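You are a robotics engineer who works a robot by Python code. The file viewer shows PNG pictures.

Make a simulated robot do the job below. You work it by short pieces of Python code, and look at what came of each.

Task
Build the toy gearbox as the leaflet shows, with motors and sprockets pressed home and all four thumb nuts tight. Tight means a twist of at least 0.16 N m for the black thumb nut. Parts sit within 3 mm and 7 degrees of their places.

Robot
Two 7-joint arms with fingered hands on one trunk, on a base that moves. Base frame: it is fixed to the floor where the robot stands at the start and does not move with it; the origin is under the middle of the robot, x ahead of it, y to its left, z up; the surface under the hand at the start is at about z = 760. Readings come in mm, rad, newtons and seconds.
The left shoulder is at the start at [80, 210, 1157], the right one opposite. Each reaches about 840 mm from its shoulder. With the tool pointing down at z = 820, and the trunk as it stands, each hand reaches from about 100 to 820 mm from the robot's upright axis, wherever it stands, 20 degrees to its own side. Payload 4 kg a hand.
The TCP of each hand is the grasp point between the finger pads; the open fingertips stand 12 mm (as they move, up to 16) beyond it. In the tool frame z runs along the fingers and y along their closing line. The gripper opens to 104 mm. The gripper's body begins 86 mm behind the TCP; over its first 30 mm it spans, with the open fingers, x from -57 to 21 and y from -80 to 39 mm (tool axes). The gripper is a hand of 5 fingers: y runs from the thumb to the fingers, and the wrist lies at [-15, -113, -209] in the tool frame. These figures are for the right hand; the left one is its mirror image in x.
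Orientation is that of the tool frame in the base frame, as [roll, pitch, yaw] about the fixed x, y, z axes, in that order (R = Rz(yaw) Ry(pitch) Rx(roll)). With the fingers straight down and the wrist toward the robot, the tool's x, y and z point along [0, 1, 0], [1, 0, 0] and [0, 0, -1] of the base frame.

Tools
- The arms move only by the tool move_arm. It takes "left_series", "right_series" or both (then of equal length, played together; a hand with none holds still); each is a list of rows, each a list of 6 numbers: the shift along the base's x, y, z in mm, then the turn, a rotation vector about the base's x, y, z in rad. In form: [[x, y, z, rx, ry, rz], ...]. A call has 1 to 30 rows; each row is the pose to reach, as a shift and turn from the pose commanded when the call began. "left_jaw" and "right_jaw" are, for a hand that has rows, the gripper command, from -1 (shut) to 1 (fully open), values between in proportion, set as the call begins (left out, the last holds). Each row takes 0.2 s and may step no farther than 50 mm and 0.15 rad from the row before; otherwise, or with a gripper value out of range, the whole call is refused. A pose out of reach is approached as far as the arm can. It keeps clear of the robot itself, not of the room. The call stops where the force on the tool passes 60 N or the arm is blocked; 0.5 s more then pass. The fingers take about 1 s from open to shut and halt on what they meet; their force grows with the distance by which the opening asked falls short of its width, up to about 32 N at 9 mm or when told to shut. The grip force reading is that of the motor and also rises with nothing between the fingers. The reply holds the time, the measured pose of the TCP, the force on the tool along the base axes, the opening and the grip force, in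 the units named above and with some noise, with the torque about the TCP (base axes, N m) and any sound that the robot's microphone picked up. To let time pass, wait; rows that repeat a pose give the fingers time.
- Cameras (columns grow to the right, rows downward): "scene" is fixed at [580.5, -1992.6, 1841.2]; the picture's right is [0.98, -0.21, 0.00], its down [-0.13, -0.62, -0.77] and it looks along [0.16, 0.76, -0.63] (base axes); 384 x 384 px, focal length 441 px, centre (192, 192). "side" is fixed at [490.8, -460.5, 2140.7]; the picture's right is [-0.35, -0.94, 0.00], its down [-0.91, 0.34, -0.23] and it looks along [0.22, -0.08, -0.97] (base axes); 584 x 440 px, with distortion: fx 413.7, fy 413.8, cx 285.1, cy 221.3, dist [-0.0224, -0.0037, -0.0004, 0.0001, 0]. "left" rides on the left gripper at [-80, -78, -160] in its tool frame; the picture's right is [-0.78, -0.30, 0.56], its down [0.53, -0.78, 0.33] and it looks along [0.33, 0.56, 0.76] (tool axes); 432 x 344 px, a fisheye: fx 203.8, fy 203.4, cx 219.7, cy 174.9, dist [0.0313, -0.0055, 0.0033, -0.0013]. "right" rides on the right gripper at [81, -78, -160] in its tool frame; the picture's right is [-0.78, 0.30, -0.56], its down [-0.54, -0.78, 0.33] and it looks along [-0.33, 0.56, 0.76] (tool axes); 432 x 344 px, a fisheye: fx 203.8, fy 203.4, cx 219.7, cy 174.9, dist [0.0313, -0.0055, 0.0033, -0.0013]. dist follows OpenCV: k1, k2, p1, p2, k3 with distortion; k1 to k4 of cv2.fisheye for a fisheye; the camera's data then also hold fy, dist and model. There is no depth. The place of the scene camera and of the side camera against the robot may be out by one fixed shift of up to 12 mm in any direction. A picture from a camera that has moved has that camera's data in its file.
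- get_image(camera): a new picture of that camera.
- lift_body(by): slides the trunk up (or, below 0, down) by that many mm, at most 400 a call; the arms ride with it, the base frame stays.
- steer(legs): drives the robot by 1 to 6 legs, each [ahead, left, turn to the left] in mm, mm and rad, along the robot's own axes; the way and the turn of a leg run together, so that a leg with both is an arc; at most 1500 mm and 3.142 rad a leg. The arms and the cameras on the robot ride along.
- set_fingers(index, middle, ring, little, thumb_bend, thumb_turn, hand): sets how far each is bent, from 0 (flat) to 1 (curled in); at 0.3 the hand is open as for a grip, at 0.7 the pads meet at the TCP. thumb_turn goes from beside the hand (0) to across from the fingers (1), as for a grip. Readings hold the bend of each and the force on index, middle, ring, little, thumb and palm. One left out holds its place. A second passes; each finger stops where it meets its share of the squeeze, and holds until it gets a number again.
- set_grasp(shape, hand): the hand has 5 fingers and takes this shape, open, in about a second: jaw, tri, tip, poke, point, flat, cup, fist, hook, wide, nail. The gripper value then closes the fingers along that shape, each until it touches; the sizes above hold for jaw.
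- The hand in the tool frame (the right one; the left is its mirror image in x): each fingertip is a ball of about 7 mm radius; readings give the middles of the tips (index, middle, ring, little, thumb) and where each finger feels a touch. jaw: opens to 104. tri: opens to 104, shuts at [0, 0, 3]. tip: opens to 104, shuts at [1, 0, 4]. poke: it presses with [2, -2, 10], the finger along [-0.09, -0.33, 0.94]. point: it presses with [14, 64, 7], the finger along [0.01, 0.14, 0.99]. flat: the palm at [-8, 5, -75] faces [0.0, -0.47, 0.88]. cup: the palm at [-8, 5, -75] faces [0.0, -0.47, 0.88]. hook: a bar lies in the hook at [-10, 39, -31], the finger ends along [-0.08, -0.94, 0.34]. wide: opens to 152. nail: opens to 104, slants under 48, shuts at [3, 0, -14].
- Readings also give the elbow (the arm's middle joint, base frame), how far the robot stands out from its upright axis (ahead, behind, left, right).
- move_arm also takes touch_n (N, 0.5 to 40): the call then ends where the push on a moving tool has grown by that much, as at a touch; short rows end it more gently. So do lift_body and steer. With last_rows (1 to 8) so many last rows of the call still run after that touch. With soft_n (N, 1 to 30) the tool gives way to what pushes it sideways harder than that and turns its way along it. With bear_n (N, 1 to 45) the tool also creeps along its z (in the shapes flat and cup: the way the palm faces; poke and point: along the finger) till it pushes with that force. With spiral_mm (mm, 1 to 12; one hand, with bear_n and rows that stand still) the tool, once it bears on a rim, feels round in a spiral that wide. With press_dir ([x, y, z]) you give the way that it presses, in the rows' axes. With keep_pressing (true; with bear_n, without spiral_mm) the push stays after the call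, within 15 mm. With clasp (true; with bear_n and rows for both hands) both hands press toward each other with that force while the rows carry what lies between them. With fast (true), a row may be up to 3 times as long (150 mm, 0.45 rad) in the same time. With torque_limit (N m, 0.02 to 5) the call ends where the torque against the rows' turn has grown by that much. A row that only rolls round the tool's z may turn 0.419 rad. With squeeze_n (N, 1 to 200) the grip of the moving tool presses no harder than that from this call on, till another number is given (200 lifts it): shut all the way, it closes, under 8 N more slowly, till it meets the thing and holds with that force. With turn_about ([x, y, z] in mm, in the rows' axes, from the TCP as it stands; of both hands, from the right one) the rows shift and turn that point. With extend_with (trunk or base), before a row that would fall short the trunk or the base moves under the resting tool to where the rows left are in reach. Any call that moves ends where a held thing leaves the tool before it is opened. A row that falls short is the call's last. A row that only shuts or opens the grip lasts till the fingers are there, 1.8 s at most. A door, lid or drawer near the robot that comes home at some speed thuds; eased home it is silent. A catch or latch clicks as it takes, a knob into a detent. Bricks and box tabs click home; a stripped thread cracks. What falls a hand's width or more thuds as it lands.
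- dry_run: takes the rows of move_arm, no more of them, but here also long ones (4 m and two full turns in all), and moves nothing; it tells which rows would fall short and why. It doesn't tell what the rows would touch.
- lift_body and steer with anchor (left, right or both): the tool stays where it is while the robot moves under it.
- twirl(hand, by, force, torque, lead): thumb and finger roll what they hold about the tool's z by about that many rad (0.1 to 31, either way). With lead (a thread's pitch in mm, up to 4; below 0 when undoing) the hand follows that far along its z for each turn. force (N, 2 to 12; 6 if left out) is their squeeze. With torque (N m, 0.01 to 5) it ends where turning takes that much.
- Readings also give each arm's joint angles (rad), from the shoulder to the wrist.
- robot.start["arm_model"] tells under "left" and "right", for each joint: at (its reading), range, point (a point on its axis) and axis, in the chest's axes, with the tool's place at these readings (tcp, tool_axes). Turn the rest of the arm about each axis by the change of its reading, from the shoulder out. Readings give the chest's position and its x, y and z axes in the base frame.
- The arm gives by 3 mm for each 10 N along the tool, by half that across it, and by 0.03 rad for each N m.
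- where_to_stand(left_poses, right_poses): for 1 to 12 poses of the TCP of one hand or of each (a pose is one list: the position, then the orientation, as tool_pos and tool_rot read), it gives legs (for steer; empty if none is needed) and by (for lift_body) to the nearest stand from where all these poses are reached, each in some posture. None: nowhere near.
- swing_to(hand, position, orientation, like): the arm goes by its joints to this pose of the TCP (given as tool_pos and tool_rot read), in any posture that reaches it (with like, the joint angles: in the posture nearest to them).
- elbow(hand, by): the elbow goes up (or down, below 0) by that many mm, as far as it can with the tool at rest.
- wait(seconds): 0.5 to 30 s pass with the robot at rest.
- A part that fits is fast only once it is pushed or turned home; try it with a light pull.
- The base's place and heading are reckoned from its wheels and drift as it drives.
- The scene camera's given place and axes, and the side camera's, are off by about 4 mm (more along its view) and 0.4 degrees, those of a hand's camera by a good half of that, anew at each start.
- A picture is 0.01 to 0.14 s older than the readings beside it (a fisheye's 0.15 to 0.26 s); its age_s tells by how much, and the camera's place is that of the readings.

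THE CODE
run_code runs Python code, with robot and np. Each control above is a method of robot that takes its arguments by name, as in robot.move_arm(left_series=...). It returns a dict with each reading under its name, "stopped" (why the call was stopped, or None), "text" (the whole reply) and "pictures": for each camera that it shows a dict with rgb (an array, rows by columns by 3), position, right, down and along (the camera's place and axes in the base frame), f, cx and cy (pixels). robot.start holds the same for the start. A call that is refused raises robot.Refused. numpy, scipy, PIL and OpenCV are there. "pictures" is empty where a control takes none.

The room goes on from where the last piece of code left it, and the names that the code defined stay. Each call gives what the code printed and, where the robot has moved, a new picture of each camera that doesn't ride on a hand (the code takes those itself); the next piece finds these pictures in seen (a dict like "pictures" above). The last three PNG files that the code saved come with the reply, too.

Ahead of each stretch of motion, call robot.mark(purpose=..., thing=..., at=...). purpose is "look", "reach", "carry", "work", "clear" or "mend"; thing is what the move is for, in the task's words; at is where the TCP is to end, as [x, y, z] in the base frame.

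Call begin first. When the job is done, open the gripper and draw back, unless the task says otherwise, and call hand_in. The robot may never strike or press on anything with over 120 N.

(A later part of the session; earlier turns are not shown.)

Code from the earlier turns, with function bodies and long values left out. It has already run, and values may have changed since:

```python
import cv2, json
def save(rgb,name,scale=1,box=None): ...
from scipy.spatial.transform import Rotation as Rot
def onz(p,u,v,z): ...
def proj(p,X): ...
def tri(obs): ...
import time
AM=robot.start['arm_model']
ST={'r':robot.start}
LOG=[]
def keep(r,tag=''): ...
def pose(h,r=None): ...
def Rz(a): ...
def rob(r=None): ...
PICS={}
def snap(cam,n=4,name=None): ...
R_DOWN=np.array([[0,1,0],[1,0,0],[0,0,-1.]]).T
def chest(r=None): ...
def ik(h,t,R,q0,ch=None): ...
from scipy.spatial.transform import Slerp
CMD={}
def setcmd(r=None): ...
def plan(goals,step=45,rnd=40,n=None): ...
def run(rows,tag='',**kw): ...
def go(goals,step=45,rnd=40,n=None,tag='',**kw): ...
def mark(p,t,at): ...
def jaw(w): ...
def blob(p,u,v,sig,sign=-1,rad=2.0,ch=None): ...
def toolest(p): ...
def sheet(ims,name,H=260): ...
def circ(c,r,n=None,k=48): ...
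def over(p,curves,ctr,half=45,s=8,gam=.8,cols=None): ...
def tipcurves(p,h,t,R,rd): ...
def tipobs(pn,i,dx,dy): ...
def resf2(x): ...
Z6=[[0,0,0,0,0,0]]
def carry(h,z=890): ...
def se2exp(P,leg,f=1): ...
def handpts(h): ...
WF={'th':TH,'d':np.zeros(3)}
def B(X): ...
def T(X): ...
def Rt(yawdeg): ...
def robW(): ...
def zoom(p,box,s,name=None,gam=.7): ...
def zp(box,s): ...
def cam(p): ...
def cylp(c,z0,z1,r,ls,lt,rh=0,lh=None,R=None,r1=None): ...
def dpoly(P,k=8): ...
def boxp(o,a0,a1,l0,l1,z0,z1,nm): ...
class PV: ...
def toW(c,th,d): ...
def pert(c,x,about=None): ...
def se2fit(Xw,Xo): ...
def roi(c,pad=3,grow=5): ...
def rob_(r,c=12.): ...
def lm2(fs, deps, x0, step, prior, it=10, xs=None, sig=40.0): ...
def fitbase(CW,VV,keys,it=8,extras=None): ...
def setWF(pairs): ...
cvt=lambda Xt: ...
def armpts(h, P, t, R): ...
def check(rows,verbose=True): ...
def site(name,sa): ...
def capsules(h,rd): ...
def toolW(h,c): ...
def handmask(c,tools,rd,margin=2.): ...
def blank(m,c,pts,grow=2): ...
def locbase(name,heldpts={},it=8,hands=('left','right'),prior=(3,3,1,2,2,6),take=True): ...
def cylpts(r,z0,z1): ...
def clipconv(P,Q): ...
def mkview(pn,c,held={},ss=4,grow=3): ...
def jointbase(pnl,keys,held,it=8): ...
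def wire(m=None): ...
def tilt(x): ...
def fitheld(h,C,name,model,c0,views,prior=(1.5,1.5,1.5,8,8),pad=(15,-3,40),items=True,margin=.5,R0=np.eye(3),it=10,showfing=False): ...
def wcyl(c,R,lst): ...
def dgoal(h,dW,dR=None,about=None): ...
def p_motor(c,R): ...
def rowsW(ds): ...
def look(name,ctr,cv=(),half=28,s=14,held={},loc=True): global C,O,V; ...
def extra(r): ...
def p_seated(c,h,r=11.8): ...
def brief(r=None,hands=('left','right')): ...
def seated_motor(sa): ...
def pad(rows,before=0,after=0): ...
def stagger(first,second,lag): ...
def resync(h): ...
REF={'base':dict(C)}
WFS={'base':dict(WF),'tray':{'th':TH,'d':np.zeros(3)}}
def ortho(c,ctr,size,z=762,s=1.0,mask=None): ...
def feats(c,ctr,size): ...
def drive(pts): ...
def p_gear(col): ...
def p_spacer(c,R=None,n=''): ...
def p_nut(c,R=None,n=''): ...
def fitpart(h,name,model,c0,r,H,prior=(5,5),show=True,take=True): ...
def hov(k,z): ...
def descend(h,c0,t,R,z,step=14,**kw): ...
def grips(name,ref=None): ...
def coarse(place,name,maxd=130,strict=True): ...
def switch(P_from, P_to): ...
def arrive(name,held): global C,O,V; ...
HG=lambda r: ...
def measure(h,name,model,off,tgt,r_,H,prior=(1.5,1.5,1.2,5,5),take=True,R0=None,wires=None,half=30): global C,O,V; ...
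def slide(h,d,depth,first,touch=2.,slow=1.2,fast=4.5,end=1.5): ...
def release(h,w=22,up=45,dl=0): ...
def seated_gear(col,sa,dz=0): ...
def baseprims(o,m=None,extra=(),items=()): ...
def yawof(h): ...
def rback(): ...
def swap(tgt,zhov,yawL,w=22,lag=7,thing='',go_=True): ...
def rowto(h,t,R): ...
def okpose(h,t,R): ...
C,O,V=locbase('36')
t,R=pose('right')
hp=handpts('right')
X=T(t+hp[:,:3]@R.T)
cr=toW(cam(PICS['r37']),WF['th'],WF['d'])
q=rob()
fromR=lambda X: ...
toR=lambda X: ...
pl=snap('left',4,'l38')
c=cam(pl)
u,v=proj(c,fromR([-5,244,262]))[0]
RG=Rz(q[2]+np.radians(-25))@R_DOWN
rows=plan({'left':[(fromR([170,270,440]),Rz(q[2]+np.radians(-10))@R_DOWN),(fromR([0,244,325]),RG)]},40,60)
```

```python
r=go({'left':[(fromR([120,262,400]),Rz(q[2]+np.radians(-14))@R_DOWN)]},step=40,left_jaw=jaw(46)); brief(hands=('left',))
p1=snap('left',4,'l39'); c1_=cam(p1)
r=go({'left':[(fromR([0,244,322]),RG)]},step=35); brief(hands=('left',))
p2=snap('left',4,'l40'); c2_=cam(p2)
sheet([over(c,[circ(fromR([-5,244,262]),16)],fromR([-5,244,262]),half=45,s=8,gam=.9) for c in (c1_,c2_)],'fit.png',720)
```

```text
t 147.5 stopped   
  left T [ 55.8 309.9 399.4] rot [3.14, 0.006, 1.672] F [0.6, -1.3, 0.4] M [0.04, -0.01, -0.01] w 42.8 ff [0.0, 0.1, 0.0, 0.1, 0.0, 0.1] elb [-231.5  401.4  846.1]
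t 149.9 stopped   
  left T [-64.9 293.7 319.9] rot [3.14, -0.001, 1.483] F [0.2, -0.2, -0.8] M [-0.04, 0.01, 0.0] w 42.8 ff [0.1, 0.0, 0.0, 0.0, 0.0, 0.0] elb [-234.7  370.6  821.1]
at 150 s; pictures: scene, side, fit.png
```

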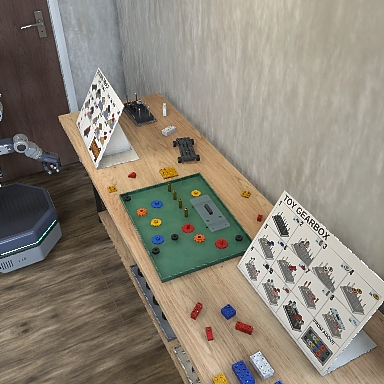

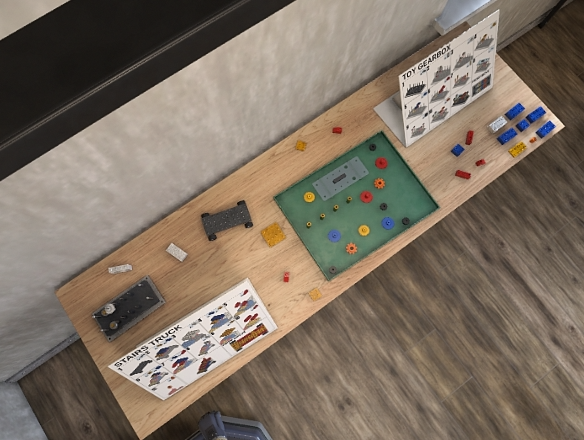

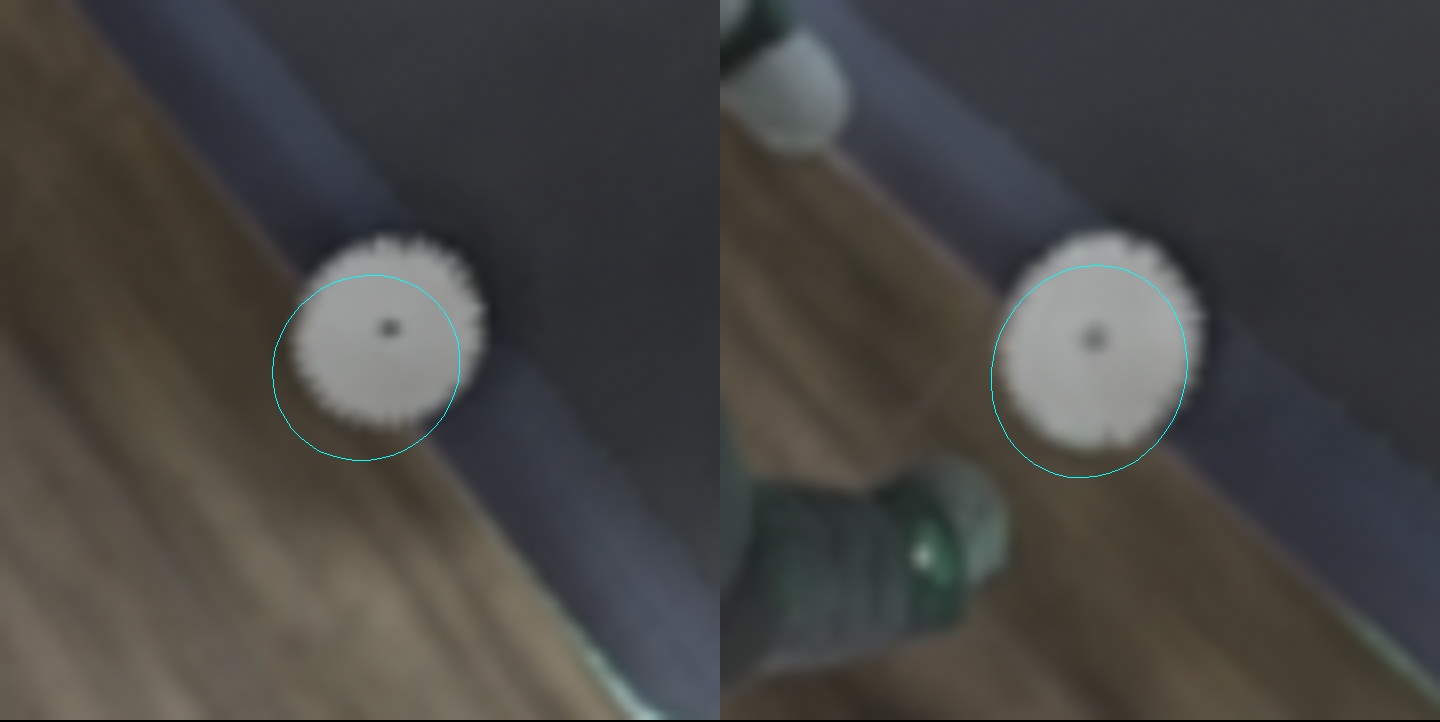

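```python
def p_flip(c,R=None): return cylp(c,-12.6,-4,6.6,'ps','ps',R=R)+cylp(c,-4,0,15.5,'gs','gt',rh=1.9,lh='hole',R=R)
hb=[]
for c,(u,v) in ((c1_,(390,328)),(c2_,(1094-720,339))):
    u0,v0=proj(c,fromR([-5,244,262]))[0]; hb.append(blob(c,int(u0)-45+(u+.5)/8-.5,int(v0)-45+(v+.5)/8-.5,1.1))
X,e=tri([(c1_,*hb[0][:2]),(c2_,*hb[1][:2])]); print(toR(X),e)
Vs=[]
for c in (c1_,c2_):
    uv=proj(c,X+cylpts(20,-4,1)); m=np.zeros((344,432),np.uint8); cv2.fillPoly(m,[cv2.convexHull(uv.round().astype(np.int32))],1); Vs.append(PV(c,(*(uv.min(0)-2),*(uv.max(0)+3)),m.astype(float),ss=8,hp=.5))
x,e,sd=lm2([(lambda x,v=v,c=c:v.fit(c,p_flip(X+x[:3],tilt(x[3:])))) for v,c in zip(Vs,(c1_,c2_))],[range(5)]*2,np.zeros(5),[.3,.3,.3,2,2],[3,3,3,20,20]); print(toR(X+x[:3]),x,e,sd)
GF=X+x[:3]; t,R=toolest(PICS['l40']); print('in tool',R.T@(GF-t))
for z in (268,266,265,264,263,262): print(z,robot.dry_run(left_series=[rowto('left',np.r_[GF[:2],z],RG)])['text'].split('left fingertips')[0][:200])
```

```text
[ -2.2 238.4 260.8] [1.4593956452369008, 1.4593956452367323]
[ -3.5 238.8 261.4] [ -1.3  -0.1   0.6  -1.6 -19.1] [5.9808735847473145, 6.19049596786499] [0.1 0.1 0.3 2.1 1.8]
in tool [-7.4 -0.  58.8]
268 every row is in reach

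266 every row is in reach

265 every row is in reach

264 every row is in reach

263 left hand would fall short: row 1 (row 1: the arm would meet the robot's body; short by 4.0 mm and 0.0 rad; no clear posture reaches the last pose from here; it does with the base -71.0 mm ahead and -
262 left hand would fall short: row 1 (row 1: the arm would meet the robot's body; short by 5.0 mm and 0.0 rad; no clear posture reaches the last pose from here; it does with the base -71.0 mm ahead and -
at 150 s; pictures: scene, side
```

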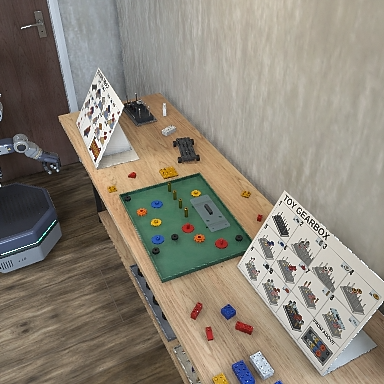

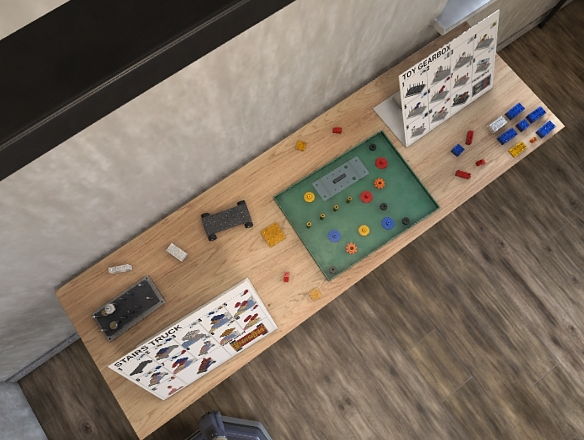

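```python
GF=onz(c2_,*hb[1][:2],262.); t,R=toolest(PICS['l40']); print('in tool',R.T@(GF-t), toR(GF))
d=np.r_[GF[:2],264.3]-(t+R@np.array([-.5,-.5,0])); tg=CMD['left'][0]+d; print(toR(tg),toR(CMD['left'][0]),toR(t)); tg[2]=264.2
r=go({'left':[(np.r_[tg[:2],290],CMD['left'][1]),(tg,CMD['left'][1])]},step=12,rnd=8); brief(hands=('left',)); print(r['left_fingertips'])
p3_=snap('left',4,'l41'); c3_=cam(p3_); t,R=toolest(p3_); u,v=proj(c3_,GF)[0]; b=blob(c3_,u,v,1.3,rad=4); G3=onz(c3_,b[0],b[1],262.); print('in tool',R.T@(G3-t),t[2])
X,e=tri([(c1_,*hb[0][:2]),(c2_,*hb[1][:2]),(c3_,*b[:2])]); print(toR(X),e)
sheet([over(c3_,[circ(G3,16)]+tipcurves(c3_,'left',t,R,r),G3,half=45,s=8,gam=.8)],'fit.png',720)
```

```text
in tool [-6.3  0.2 58.1] [ -2.8 239.7 262. ]
[ -1.7 238.4 266.2] [  0. 244. 322.] [ -0.4 245.6 320.1]
t 152.0 stopped   
  left T [-66.3 287.7 265.7] rot [3.14, -0.001, 1.483] F [-0.9, 0.1, 0.3] M [0.0, 0.01, 0.0] w 42.8 ff [0.1, 0.1, 0.0, 0.0, 0.0, 0.0] elb [-212.6  355.4  772.5]
[[0.3, 29.8, 4.4], [8.8, -4.0, -47.3], [25.4, -7.2, -55.6], [35.9, -7.8, -61.4], [-0.1, -31.0, 2.9]]
in tool [-0.7 -0.9  3.9] 265.9500300408848
[ -2.2 238.5 261. ] [1.6042521146026176, 1.3172760402963224, 0.291611828599906]
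at 152 s; pictures: scene, side, fit.png
```

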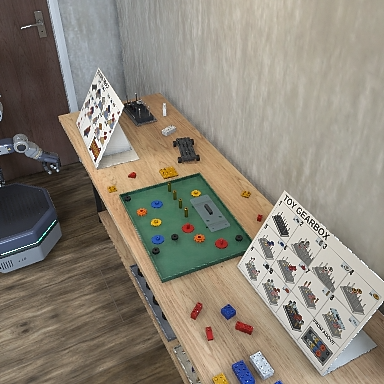

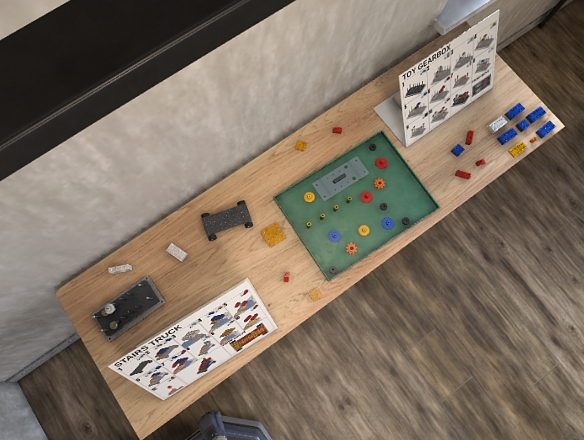

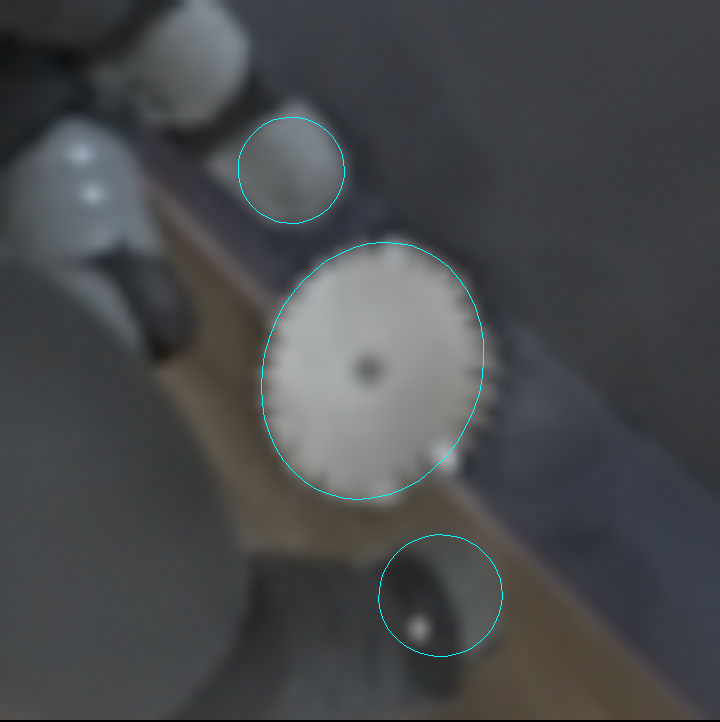

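```python
lim=0
for dz in (1,1.5,2,2.5,3):
    s_=robot.dry_run(left_series=[[0,0,-dz,0,0,0]])['text']; print(dz,s_[:60].strip())
    if s_.startswith('every'): lim=dz
r=run({'left':[[0,0,-lim,0,0,0]]*2}); brief(hands=('left',))
p=snap('left',4,'l42'); c=cam(p); t,R=toolest(p); u,v=proj(c,G3)[0]; b=blob(c,u,v,1.3,rad=4); print('in tool',R.T@(onz(c,b[0],b[1],261.5)-t),t[2])
```

```text
1 every row is in reach
left fingertips at the last pose, as n
1.5 every row is in reach
left fingertips at the last pose, as n
2 every row is in reach
left fingertips at the last pose, as n
2.5 every row is in reach
left fingertips at the last pose, as n
3 every row is in reach
left fingertips at the last pose, as n
t 152.4 stopped   
  left T [-66.1 287.6 265.7] rot [3.14, -0.001, 1.483] F [0.0, 0.3, 0.9] M [0.03, -0.01, -0.01] w 42.8 ff [0.0, 0.1, 0.0, 0.0, 0.1, 0.0] elb [-212.6  355.4  772.5]
in tool [-0.3 -0.2  4.5] 265.95745826858814
at 152 s; pictures: scene, side
```

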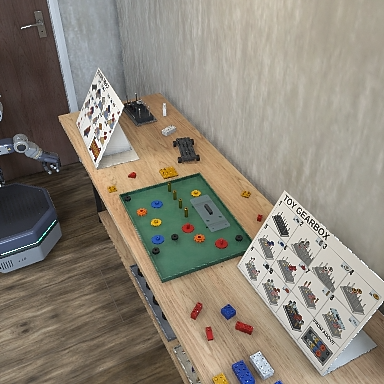

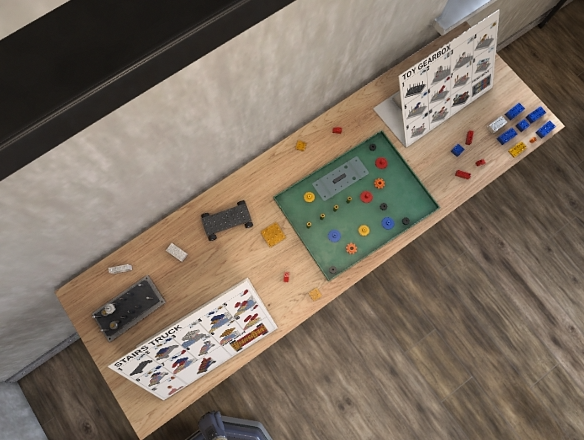

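```python
r=keep(robot.set_fingers(hand='left',index=.2,thumb_bend=.2)); brief(hands=('left',)); print(r['left_fingertips'],r['left_bend'])
print(robot.dry_run(left_series=[[0,0,-8,0,0,0]])['text'][:130])
```

```text
t 153.7 stopped   
  left T [-66.1 287.6 265.7] rot [3.14, -0.001, 1.483] F [0.0, -0.7, 1.1] M [-0.01, -0.03, -0.02] w 110.8 ff [0.0, 0.0, 0.0, 0.0, 0.1, 0.0] elb [-212.6  355.4  772.5]
[[-7.3, 58.7, 2.2], [8.8, -4.0, -47.3], [25.4, -7.2, -55.6], [35.9, -7.8, -61.4], [5.6, -65.5, -1.9]] [0.31, 0.93, 0.95, 0.96, 0.22, 0.99]
left hand would fall short: row 1 (row 1: the arm would meet the robot's body; short by 4.0 mm and 0.0 rad; no clear posture reach
at 154 s; pictures: scene, side
```

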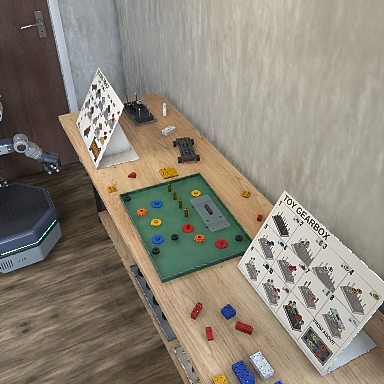

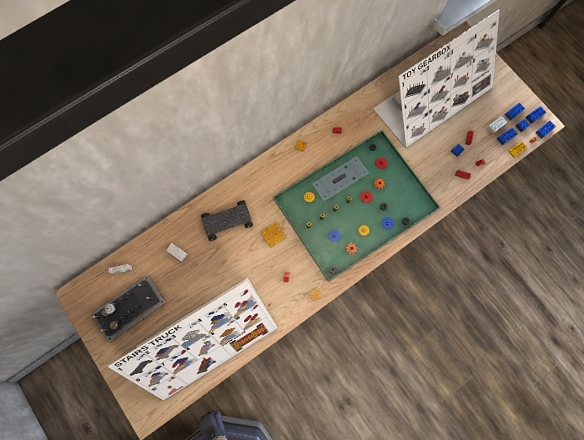

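```python
r=run({'left':[[0,0,-1.5,0,0,0],[0,0,-2.6,0,0,0]]}); brief(hands=('left',)); print(r['left_fingertips'])
r=run({'left':Z6},left_jaw=jaw(42)); brief(hands=('left',)); print(r['left_fingertips'])
p=snap('left',4,'l43'); c=cam(p); t,R=toolest(p); u,v=proj(c,G3)[0]; b=blob(c,u,v,1.3,rad=4); G4=onz(c,b[0],b[1],262); print('in tool',R.T@(G4-t),t[2])
sheet([over(c,[circ(G4,16)]+tipcurves(c,'left',t,R,r),G4,half=45,s=8,gam=.8)],'fit.png',720)
```

```text
t 154.4 stopped   
  left T [-64.9 287.4 264. ] rot [3.14, -0.001, 1.483] F [0.5, 0.4, -0.9] M [0.02, 0.0, 0.01] w 124.8 ff [0.0, 0.0, 0.0, 0.1, 0.1, 0.1] elb [-207.1  353.5  771.4]
[[-8.2, 71.3, -3.7], [8.8, -4.0, -47.3], [25.4, -7.2, -55.6], [35.9, -7.8, -61.4], [6.1, -66.8, -2.4]]
t 156.3 stopped   
  left T [-65.2 287.6 263.9] rot [3.14, -0.001, 1.483] F [0.3, -1.1, 0.0] M [-0.04, 0.0, 0.01] w 41.0 ff [0.1, 0.0, 0.1, 0.0, 0.0, 0.0] elb [-209.3  357.2  769.1]
[[-0.3, 28.4, 3.7], [7.5, -4.2, -47.8], [25.4, -7.2, -55.6], [35.9, -7.8, -61.4], [-0.3, -29.4, 2.6]]
in tool [-1.1 -1.2  1.4] 263.38583157276565
at 156 s; pictures: scene, side, fit.png
```

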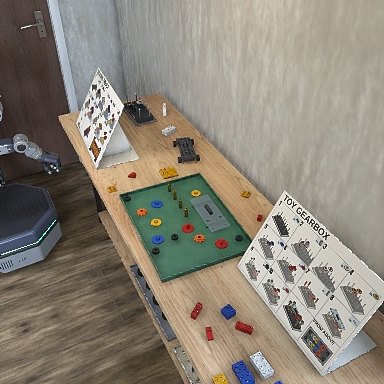

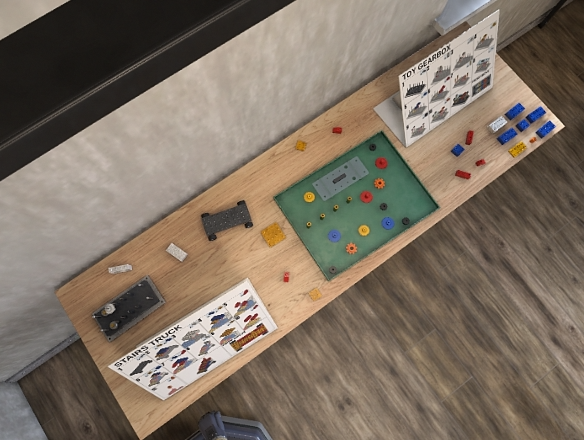

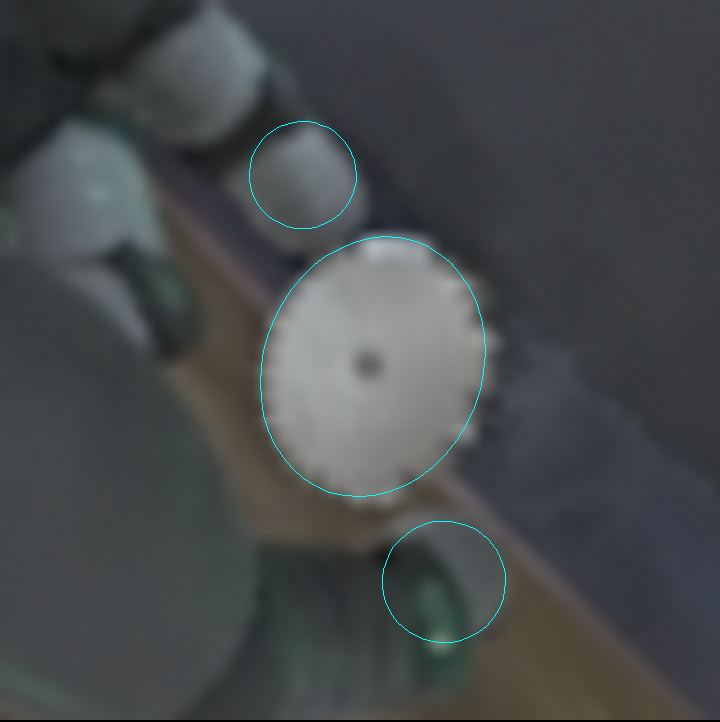

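```python
r=run({'left':Z6},left_jaw=-1,squeeze_n=6); brief(hands=('left',)); print(r['left_grip_force'],r['left_fingertips'],r.get('left_touch'))
p=snap('left',4,'l44'); c=cam(p); t,R=toolest(p)
sheet([over(c,[circ(G4,16)]+tipcurves(c,'left',t,R,r),G4,half=45,s=8,gam=.8)],'fit.png',720)
```

```text
t 157.8 stopped   
  left T [-65.4 287.7 263.9] rot [3.14, -0.001, 1.483] F [0.3, 0.2, -0.8] M [-0.01, 0.0, -0.02] w 27.3 ff [5.4, 0.0, 0.0, 0.0, 5.4, 0.0] elb [-209.3  357.2  769.1]
6.1 [[-0.2, 18.6, 5.0], [7.4, -4.2, -53.6], [25.4, -7.4, -60.7], [35.9, -6.5, -66.9], [-0.5, -21.0, 3.6]] [[0.0, 14.2, 4.1], None, None, None, [0.4, -15.9, 3.6]]
at 158 s; pictures: scene, side, fit.png
```

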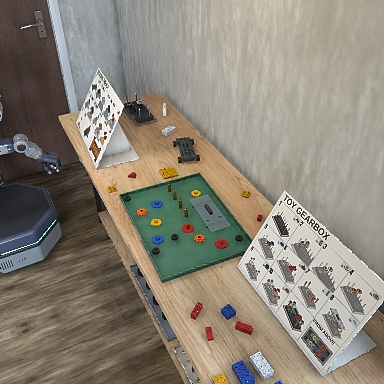

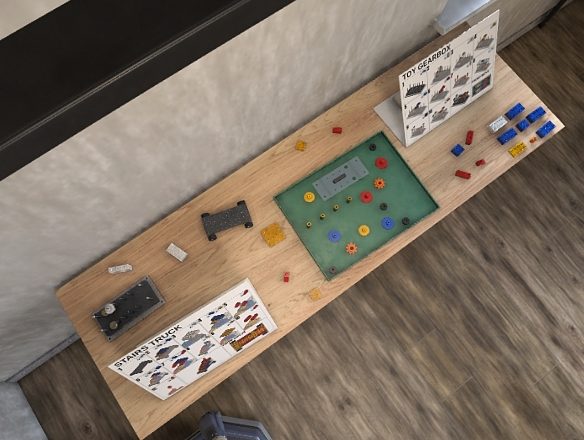

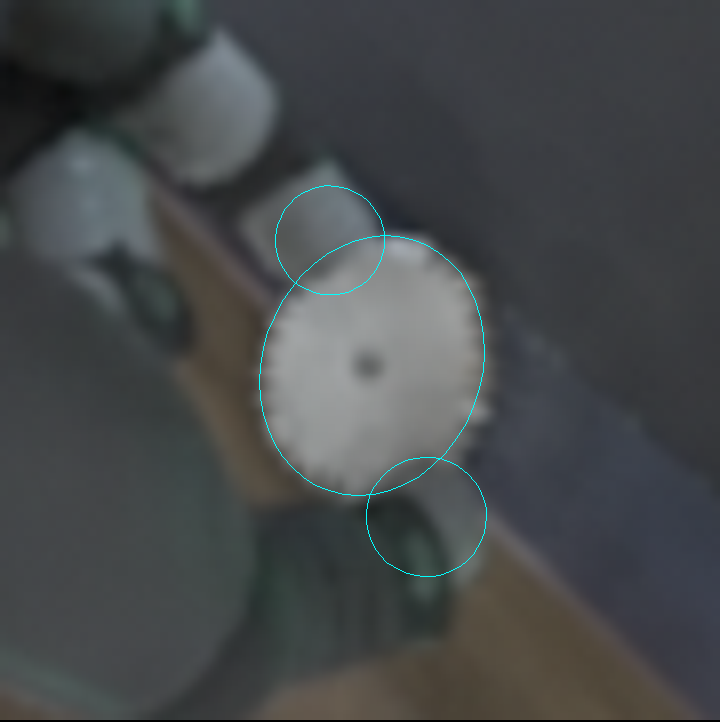

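```python
mark('mend','white gear',fromR([280,200,890]))
r=run({'left':[[0,0,z,0,0,0] for z in (2,6,14,26)]}); print(r['left_finger forces'],r['left_fingertips'][0],r['left_fingertips'][4],r.get('left_touch'),r['stopped'])
assert r['left_finger forces'][0]>3
r=go({'left':[(fromR([110,245,400]),Rz(q[2]+np.radians(-14))@R_DOWN),carry('left',550)]},step=35,rnd=60); brief(hands=('left',)); assert not r['stopped']
r=keep(robot.lift_body(by=340)); setcmd(); brief(); grips('45')
```

```text
[5.1, 0.1, 0.0, 0.0, 5.1, 0.0] [-0.2, 18.6, 5.0] [0.1, -22.0, 3.4] [[0.0, 14.2, 3.3], None, None, None, [0.0, -15.7, 2.9]] None
t 163.5 stopped   
  left T [186.7 258.5 527.7] rot [3.139, 0.003, 1.865] F [0.2, -0.3, -1.2] M [0.0, 0.02, 0.0] w 25.2 ff [5.0, 0.0, 0.0, 0.0, 4.9, 0.0] elb [-210.6  192.1  765.5]
t 168.1 stopped   
  left T [185.4 257.5 866.3] rot [3.139, 0.003, 1.865] F [0.7, -0.4, -0.2] M [0.02, 0.0, -0.03] w 25.3 ff [5.3, 0.1, 0.0, 0.0, 5.3, 0.0] elb [-212.4  185.4 1097.7]
  right T [ 215.8 -147.2  888.1] rot [3.139, -0.005, 1.926] F [-0.3, 0.2, 0.3] M [-0.02, 0.0, 0.03] w 21.2 ff [0.0, 0.1, 0.1, 0.1, 0.1, 0.0] elb [-192.3 -120.6 1074.9]
  left gf 6.4 w 25.3 5.3 5.3 [-0.2, 18.6, 5.0] [-0.3, -20.8, 2.6] [[-0.2, 13.9, 4.1], None, None, None, [-1.1, -14.5, 2.2]]
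  right gf 0.0 w 21.2 0.0 0.1 [-0.3, 18.2, 4.3] [-0.5, -19.2, 3.3] None
at 168 s; pictures: scene, side, fit.png
```

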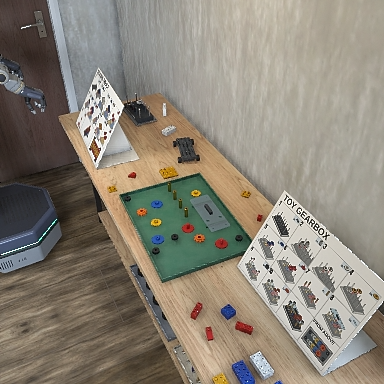

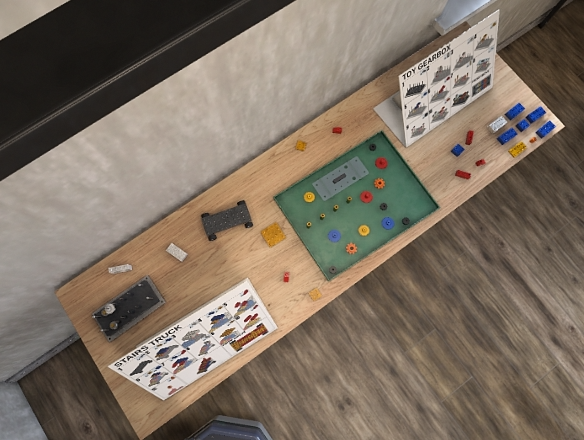

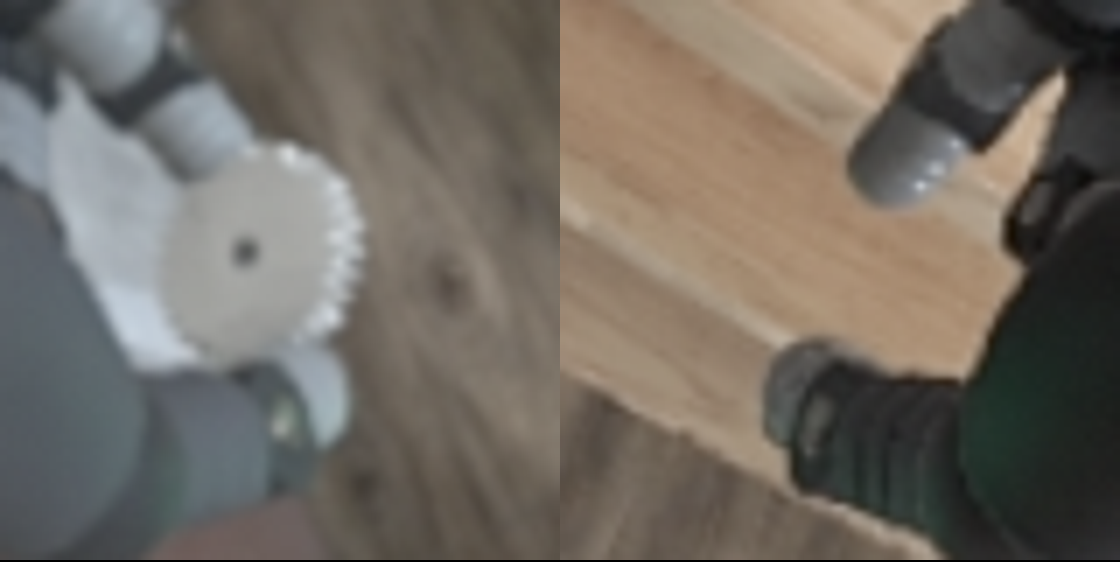

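```python
extra(LOG[-2][1]); print(ST['r']['left_joint angles'],ST['r']['right_joint angles'])
q=rob(); ch=chest()
def pathik(h,t1,R1,q0,t0,R0,n=7):
    sl=Slerp([0,1],Rot.from_matrix([R0,R1])); qq=np.array(q0); em=0
    for u in np.linspace(0,1,n+1)[1:]:
        qq,e,P=ik(h,t0+(t1-t0)*u,sl(u).as_matrix(),qq); em=max(em,e)
    rg=np.array(AM[h]['range']); return qq,em,np.minimum(qq-rg[:,0],rg[:,1]-qq).min(),P
qc={'left':[0.075,-0.733,0.0,2.318,0.058,-0.939,-0.094],'right':[0.22,-0.745,-0.087,2.32,0.052,-0.941,-0.19]}
out=[]; t0=time.time()
for beta in (0,20,40):
  for fl in (-60,-30,0,30,60,90):
    for df in (-75,75):
      zl=np.array([0,-np.cos(np.radians(beta)),np.sin(np.radians(beta))]); e1=np.array([1.,0,0]); e2=np.cross(e1,zl)*-1; e2*=np.sign(e2[2])
      mkR=lambda z,f:(lambda y:Rz(q[2])@np.stack([np.cross(y,z),y,z],1))(np.cos(np.radians(f))*e1+np.sin(np.radians(f))*e2)
      RL,RR=mkR(zl,fl),mkR(-zl,fl+df); tg=fromR([470,0,980])
      a=pathik('left',tg,RL,qc['left'],*carry('left'),n=5); b=pathik('right',tg,RR,qc['right'],*carry('right'),n=5)
      out.append((beta,fl,fl+df,round(max(a[1],b[1]),1),round(a[2],2),round(b[2],2),toR(a[3][3]).round(),toR(b[3][3]).round(),round(toR(a[3][5])[2]),round(toR(b[3][5])[2])))
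for o in out:
    if o[3]<1: print(o)
print(time.time()-t0)
```

```text
[]
[0.307, -0.852, -0.003, 2.269, -2.85, 0.824, 2.655] [0.18, -0.728, -0.049, 2.309, 0.087, -0.946, -0.192]
(0, -60, -135, np.float64(0.0), np.float64(0.63), np.float64(0.16), array([112., 214., 987.]), array([ 247., -273., 1046.]), 1071, 1071)
(0, -60, 15, np.float64(0.0), np.float64(0.63), np.float64(0.95), array([112., 214., 987.]), array([  68., -209.,  985.]), 1071, 936)
(0, -30, -105, np.float64(0.0), np.float64(0.96), np.float64(0.17), array([ 66., 214., 985.]), array([ 196., -215., 1009.]), 1024, 1093)
(0, -30, 45, np.float64(0.0), np.float64(0.96), np.float64(0.66), array([ 66., 214., 985.]), array([ 116., -207.,  987.]), 1024, 889)
(0, 0, -75, np.float64(0.0), np.float64(1.09), np.float64(0.45), array([ 57., 213., 985.]), array([ 141., -214.,  991.]), 965, 1086)
(0, 0, 75, np.float64(0.0), np.float64(1.09), np.float64(0.24), array([ 57., 213., 985.]), array([ 189., -198., 1006.]), 965, 867)
(0, 30, -45, np.float64(0.0), np.float64(0.79), np.float64(0.81), array([ 88., 210., 985.]), array([  86., -213.,  985.]), 910, 1050)
(0, 60, -15, np.float64(0.0), np.float64(0.44), np.float64(1.03), array([151., 197., 994.]), array([  56., -207.,  985.]), 874, 995)
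(0, 90, 15, np.float64(0.0), np.float64(0.05), np.float64(0.95), array([ 232.,  196., 1028.]), array([  68., -209.,  985.]), 867, 936)
(20, -60, -135, np.float64(0.0), np.float64(0.7), np.float64(0.13), array([100., 212., 986.]), array([ 270., -278., 1065.]), 994, 1137)
(20, -60, 15, np.float64(0.0), np.float64(0.7), np.float64(1.0), array([100., 212., 986.]), array([  65., -208.,  985.]), 994, 1010)
(20, -30, -105, np.float64(0.0), np.float64(0.98), np.float64(0.1), array([ 66., 213., 985.]), array([ 225., -229., 1024.]), 950, 1158)
(20, -30, 45, np.float64(0.0), np.float64(0.98), np.float64(0.79), array([ 66., 213., 985.]), array([ 101., -208.,  986.]), 950, 966)
(20, 0, -75, np.float64(0.0), np.float64(0.67), np.float64(0.3), array([ 71., 214., 985.]), array([ 171., -211., 1000.]), 894, 1151)
(20, 0, 75, np.float64(0.0), np.float64(0.67), np.float64(0.42), array([ 71., 214., 985.]), array([ 161., -202.,  997.]), 894, 945)
(20, 30, -45, np.float64(0.0), np.float64(0.37), np.float64(0.67), array([117., 205., 988.]), array([ 112., -219.,  987.]), 843, 1117)
(20, 30, 105, np.float64(0.0), np.float64(0.37), np.float64(0.1), array([117., 205., 988.]), array([ 223., -199., 1023.]), 843, 952)
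(20, 60, -15, np.float64(0.0), np.float64(0.11), np.float64(0.82), array([ 211.,  184., 1018.]), array([  68., -211.,  985.]), 809, 1066)
(20, 60, 135, np.float64(0.0), np.float64(0.11), np.float64(0.0), array([ 211.,  184., 1018.]), array([ 268., -231., 1054.]), 809, 986)
(40, -60, -135, np.float64(0.1), np.float64(0.66), np.float64(0.0), array([108., 208., 986.]), array([ 264.,   16., 1211.]), 915, 1184)
(40, -60, 15, np.float64(0.0), np.float64(0.66), np.float64(0.81), array([108., 208., 986.]), array([  80., -212.,  985.]), 915, 1081)
(40, -30, -105, np.float64(0.0), np.float64(0.7), np.float64(0.05), array([ 84., 213., 985.]), array([ 275., -252., 1063.]), 879, 1201)
(40, -30, 45, np.float64(0.0), np.float64(0.7), np.float64(0.82), array([ 84., 213., 985.]), array([ 106., -210.,  986.]), 879, 1045)
(40, 0, -75, np.float64(0.0), np.float64(0.22), np.float64(0.11), array([103., 208., 986.]), array([ 209., -196., 1015.]), 834, 1195)
(40, 0, 75, np.float64(0.0), np.float64(0.22), np.float64(0.5), array([103., 208., 986.]), array([ 157., -205.,  996.]), 834, 1028)
(40, 30, -45, np.float64(0.0), np.float64(0.06), np.float64(0.45), array([ 173.,  174., 1003.]), array([ 156., -219.,  995.]), 792, 1168)
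(40, 30, 105, np.float64(0.0), np.float64(0.06), np.float64(0.19), array([ 173.,  174., 1003.]), array([ 215., -200., 1018.]), 792, 1034)
20.328237533569336
at 168 s; pictures: none, as the robot has not moved
```

```python
t,R=carry('left'); mark('mend','white gear',t)
r=keep(robot.swing_to(hand='left',position=[float(x) for x in t],orientation=[float(x) for x in Rot.from_matrix(R).as_euler('xyz')],like=qc['left'])); setcmd(); brief(); print(r['left_joint angles']); grips('46')
```

```text
Traceback (most recent call last):
  File "code78", line 3, in <module>
    r=keep(robot.swing_to(hand='left',position=[float(x) for x in t],orientation=[float(x) for x in Rot.from_matrix(R).as_euler('xyz')],like=qc['left'])); setcmd(); brief(); print(r['left_joint angles']); grips('46')
           ~~~~~~~~~~~~~~^^^^^^^^^^^^^^^^^^^^^^^^^^^^^^^^^^^^^^^^^^^^^^^^^^^^^^^^^^^^^^^^^^^^^^^^^^^^^^^^^^^^^^^^^^^^^^^^^^^^^^^^^^^^^^^^^^^^^^^^^^^^^^^
Refused: it found no way there; nothing moved
at 168 s; pictures: scene, side
```

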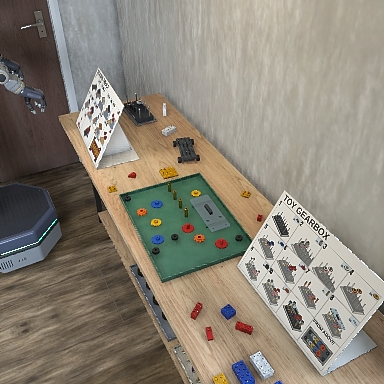

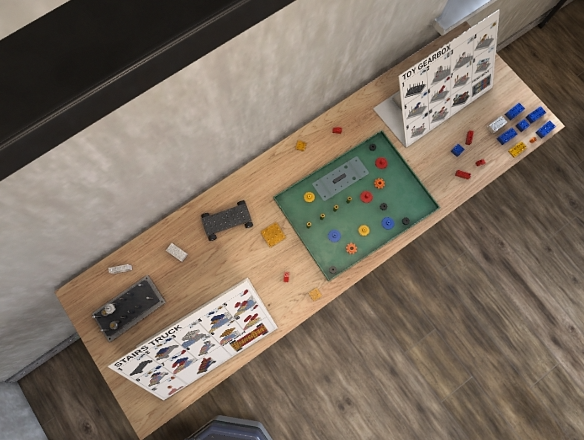

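```python
def horot(beta,fl,fr):
    zl=np.array([0,-np.cos(np.radians(beta)),np.sin(np.radians(beta))]); e1=np.array([1.,0,0]); e2=np.cross(e1,zl); e2*=np.sign(e2[2])
    mkR=lambda z,f:(lambda y:Rz(rob()[2])@np.stack([np.cross(y,z),y,z],1))(np.cos(np.radians(f))*e1+np.sin(np.radians(f))*e2)
    return mkR(zl,fl),mkR(-zl,fr)
for beta,fl,fr in ((0,0,-75),(0,-30,45),(0,-60,15),(0,-45,30),(-20,0,-75),(-20,-45,30),(0,20,-55)):
    RL,RR=horot(beta,fl,fr); tg=fromR([470,0,980])
    a=pathik('left',tg,RL,ST['r']['left_joint angles'],*pose('left'),n=8); b=pathik('left',tg,RL,qc['left'],*carry('left'),n=5)
    rows=plan({'left':[(tg,RL)]}); s_=robot.dry_run(left_series=rows['left'].tolist())['text'].split('left fingertips')[0]
    print(beta,fl,round(a[1],1),np.round(a[0],2).tolist(),'normal',np.round(b[0],2).tolist(),s_[:150])
```

```text
0 0 0.0 [1.15, -0.01, -1.16, 1.44, -1.48, 0.93, 2.97] normal [0.05, -0.0, -0.06, 1.44, 1.67, -0.92, -0.17] every row is in reach

0 -30 54.8 [1.87, -0.99, -0.9, 1.71, -2.7, 1.57, 3.0] normal [0.09, 0.03, -0.11, 1.6, 1.17, -1.03, 0.7] left hand would fall short: row 5, 6, 7, 8, 9, 10, 11, 12, 13, 14, 15 (row 5: the arm would meet the robot's body; short by 8.0 mm and 0.035 rad; anot
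0 -60 147.3 [1.87, -1.15, -0.65, 1.78, -2.86, 1.54, 3.0] normal [0.02, 0.18, -0.04, 1.6, 0.95, -1.38, 1.33] left hand would fall short: row 2, 3, 4, 5, 6, 7, 8, 9, 10, 11, 12, 13, 14, 15, 16, 17 (row 2: the arm would meet the robot's body; short by 17.0 mm a
0 -45 95.2 [1.87, -1.14, -0.77, 1.79, -2.86, 1.55, 3.0] normal [0.07, 0.09, -0.09, 1.63, 1.03, -1.19, 1.05] left hand would fall short: row 2, 3, 4, 5, 6, 7, 8, 9, 10, 11, 12, 13, 14, 15, 16 (row 2: the arm would meet the robot's body; short by 9.0 mm and 0.
-20 0 0.0 [1.77, -0.47, -1.38, 1.67, -2.31, 1.32, 3.0] normal [0.05, 0.01, -0.09, 1.67, 1.13, -0.93, 0.14] every row is in reach

-20 -45 103.6 [1.84, -1.03, -0.88, 1.8, -2.86, 1.44, 3.0] normal [0.02, 0.18, -0.17, 1.77, 0.61, -1.34, 1.27] left hand would fall short: row 1, 2, 3, 4, 5, 6, 7, 8, 9, 10, 11, 12, 13, 14 (row 1: the arm would meet the robot's body; short by 3.0 mm and 0.017 r
0 20 0.0 [0.13, 0.05, -0.16, 1.26, -1.15, 1.04, 2.42] normal [-0.03, 0.05, 0.01, 1.26, 1.98, -1.05, -0.72] every row is in reach
at 168 s; pictures: scene, side
```

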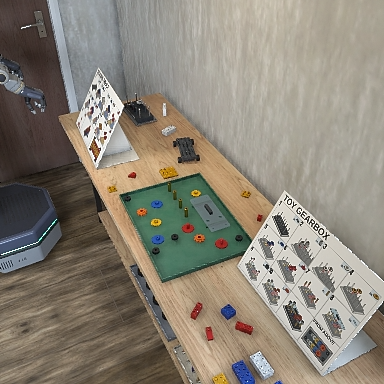

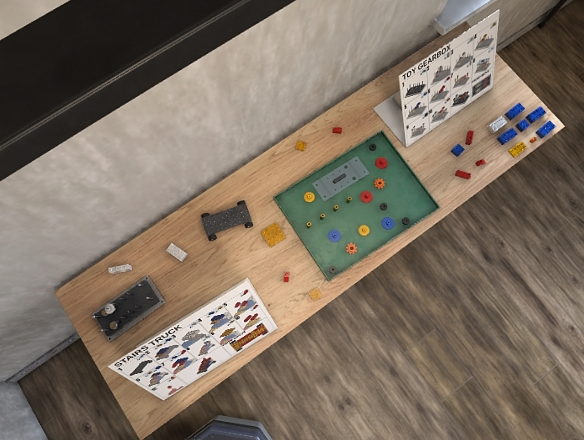

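```python
def totray(name,l,guess=(-15,-10,-.3)):
    drive([(20,l,0)]); p=robW(); pf=(p[0],p[1],np.degrees(p[2])); switch(pf,np.array(pf)+guess); coarse('tray',name); p2=robW(); print(' tray-base',p2[:2]-p[:2],round(np.degrees(p2[2]-p[2]),2))
mark('mend','white gear',B([490,-920,930]))
totray('47',-925)
q=rob(); RL,RR=horot(0,22,-58); tg=fromR([465,0,935])
rows=plan({'left':[(tg,RL)],'right':[(tg+RL[:,2]*55,RR)]},38); check(rows)
print(robot.dry_run(left_series=rows['left'].tolist(),right_series=rows['right'].tolist())['text'][:300])
```

```text
t 173.5 None  odo [  14.5 -945.3] 0.3 w 25.3 21.2
 coarse 146 of 417 scale 0.9979 shift [-17.4 -15.4] dth -1.87
 robot at [  16.3 -954.3] 1.8
 tray-base [ 1.8 -9. ] 1.57
left leaf/wall/table [134.3 330.   74.6] ik 0.0 elbow [  92.9 -736.8  983.2]
right leaf/wall/table [407.4 339.7 168.6] ik 0.0 elbow [  121.2 -1166.7   984.3]
arm-arm -23
every row is in reach
left fingertips at the last pose, as now bent (base frame): [[734.0, -735.0, 942.0], [696.0, -681.0, 926.0], [699.0, -674.0, 910.0], [700.0, -668.0, 898.0], [699.0, -746.0, 927.0]]
right fingertips at the last pose, as now bent (base frame): [[742.0, -782.0, 919.0], [741.0, -83
at 173 s; pictures: scene, side
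```

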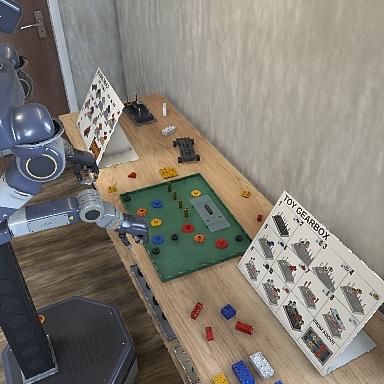

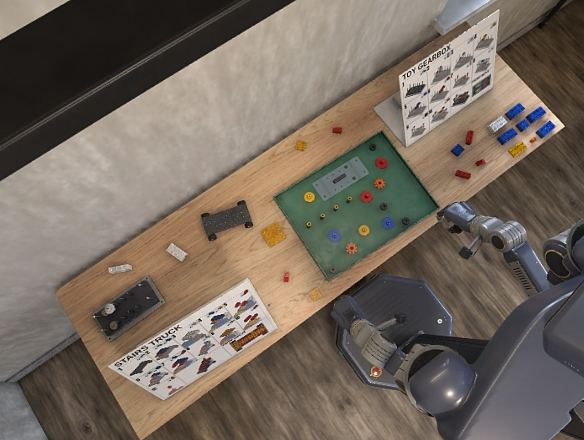

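```python
r=run(rows,right_jaw=jaw(16)); brief(); print(r['left_joint angles'],r['left_fingertips'][0],r['left_fingertips'][4],r.get('left_touch'),r['right_fingertips'][0],r['right_fingertips'][4])
pl=snap('left',6,'l48'); pr=snap('right',6,'r48'); cl,cr=cam(pl),cam(pr); tl,Rl=toolest(pl); tr_,Rr_=toolest(pr)
G0=tl+Rl@[-.3,-1,1.3]
cv=wcyl(G0,Rl,[(15.5,0),(15.5,4),(6.6,13),(1.9,13)])
sheet([over(c,cv,G0+Rl[:,2]*20,half=42,s=9,gam=.7) for c in(cl,cr)],'fit.png',756)
```

```text
t 178.2 stopped   
  left T [ 482.5 -938.   934.1] rot [1.582, 1.189, 0.355] F [0.5, -0.3, 0.2] M [0.02, 0.01, -0.03] w 25.3 ff [5.4, 0.0, 0.0, 0.1, 5.4, 0.0] elb [  92.7 -734.8  979.5]
  right T [ 482.1 -995.2  935.6] rot [-1.573, -0.56, 0.346] F [1.2, -0.5, 0.5] M [-0.02, 0.01, -0.01] w 13.8 ff [0.0, 0.0, 0.0, 0.0, 0.0, 0.0] elb [  118.7 -1163.9   979.9]
[0.183, 0.066, -0.209, 1.093, -1.052, 1.117, 2.222] [-0.2, 18.6, 5.0] [-0.3, -20.8, 2.6] [[-0.4, 14.1, 3.7], None, None, None, [0.2, -15.1, 3.3]] [-0.5, 14.1, 4.0] [0.0, -15.7, 3.5]
at 178 s; pictures: scene, side, fit.png
```

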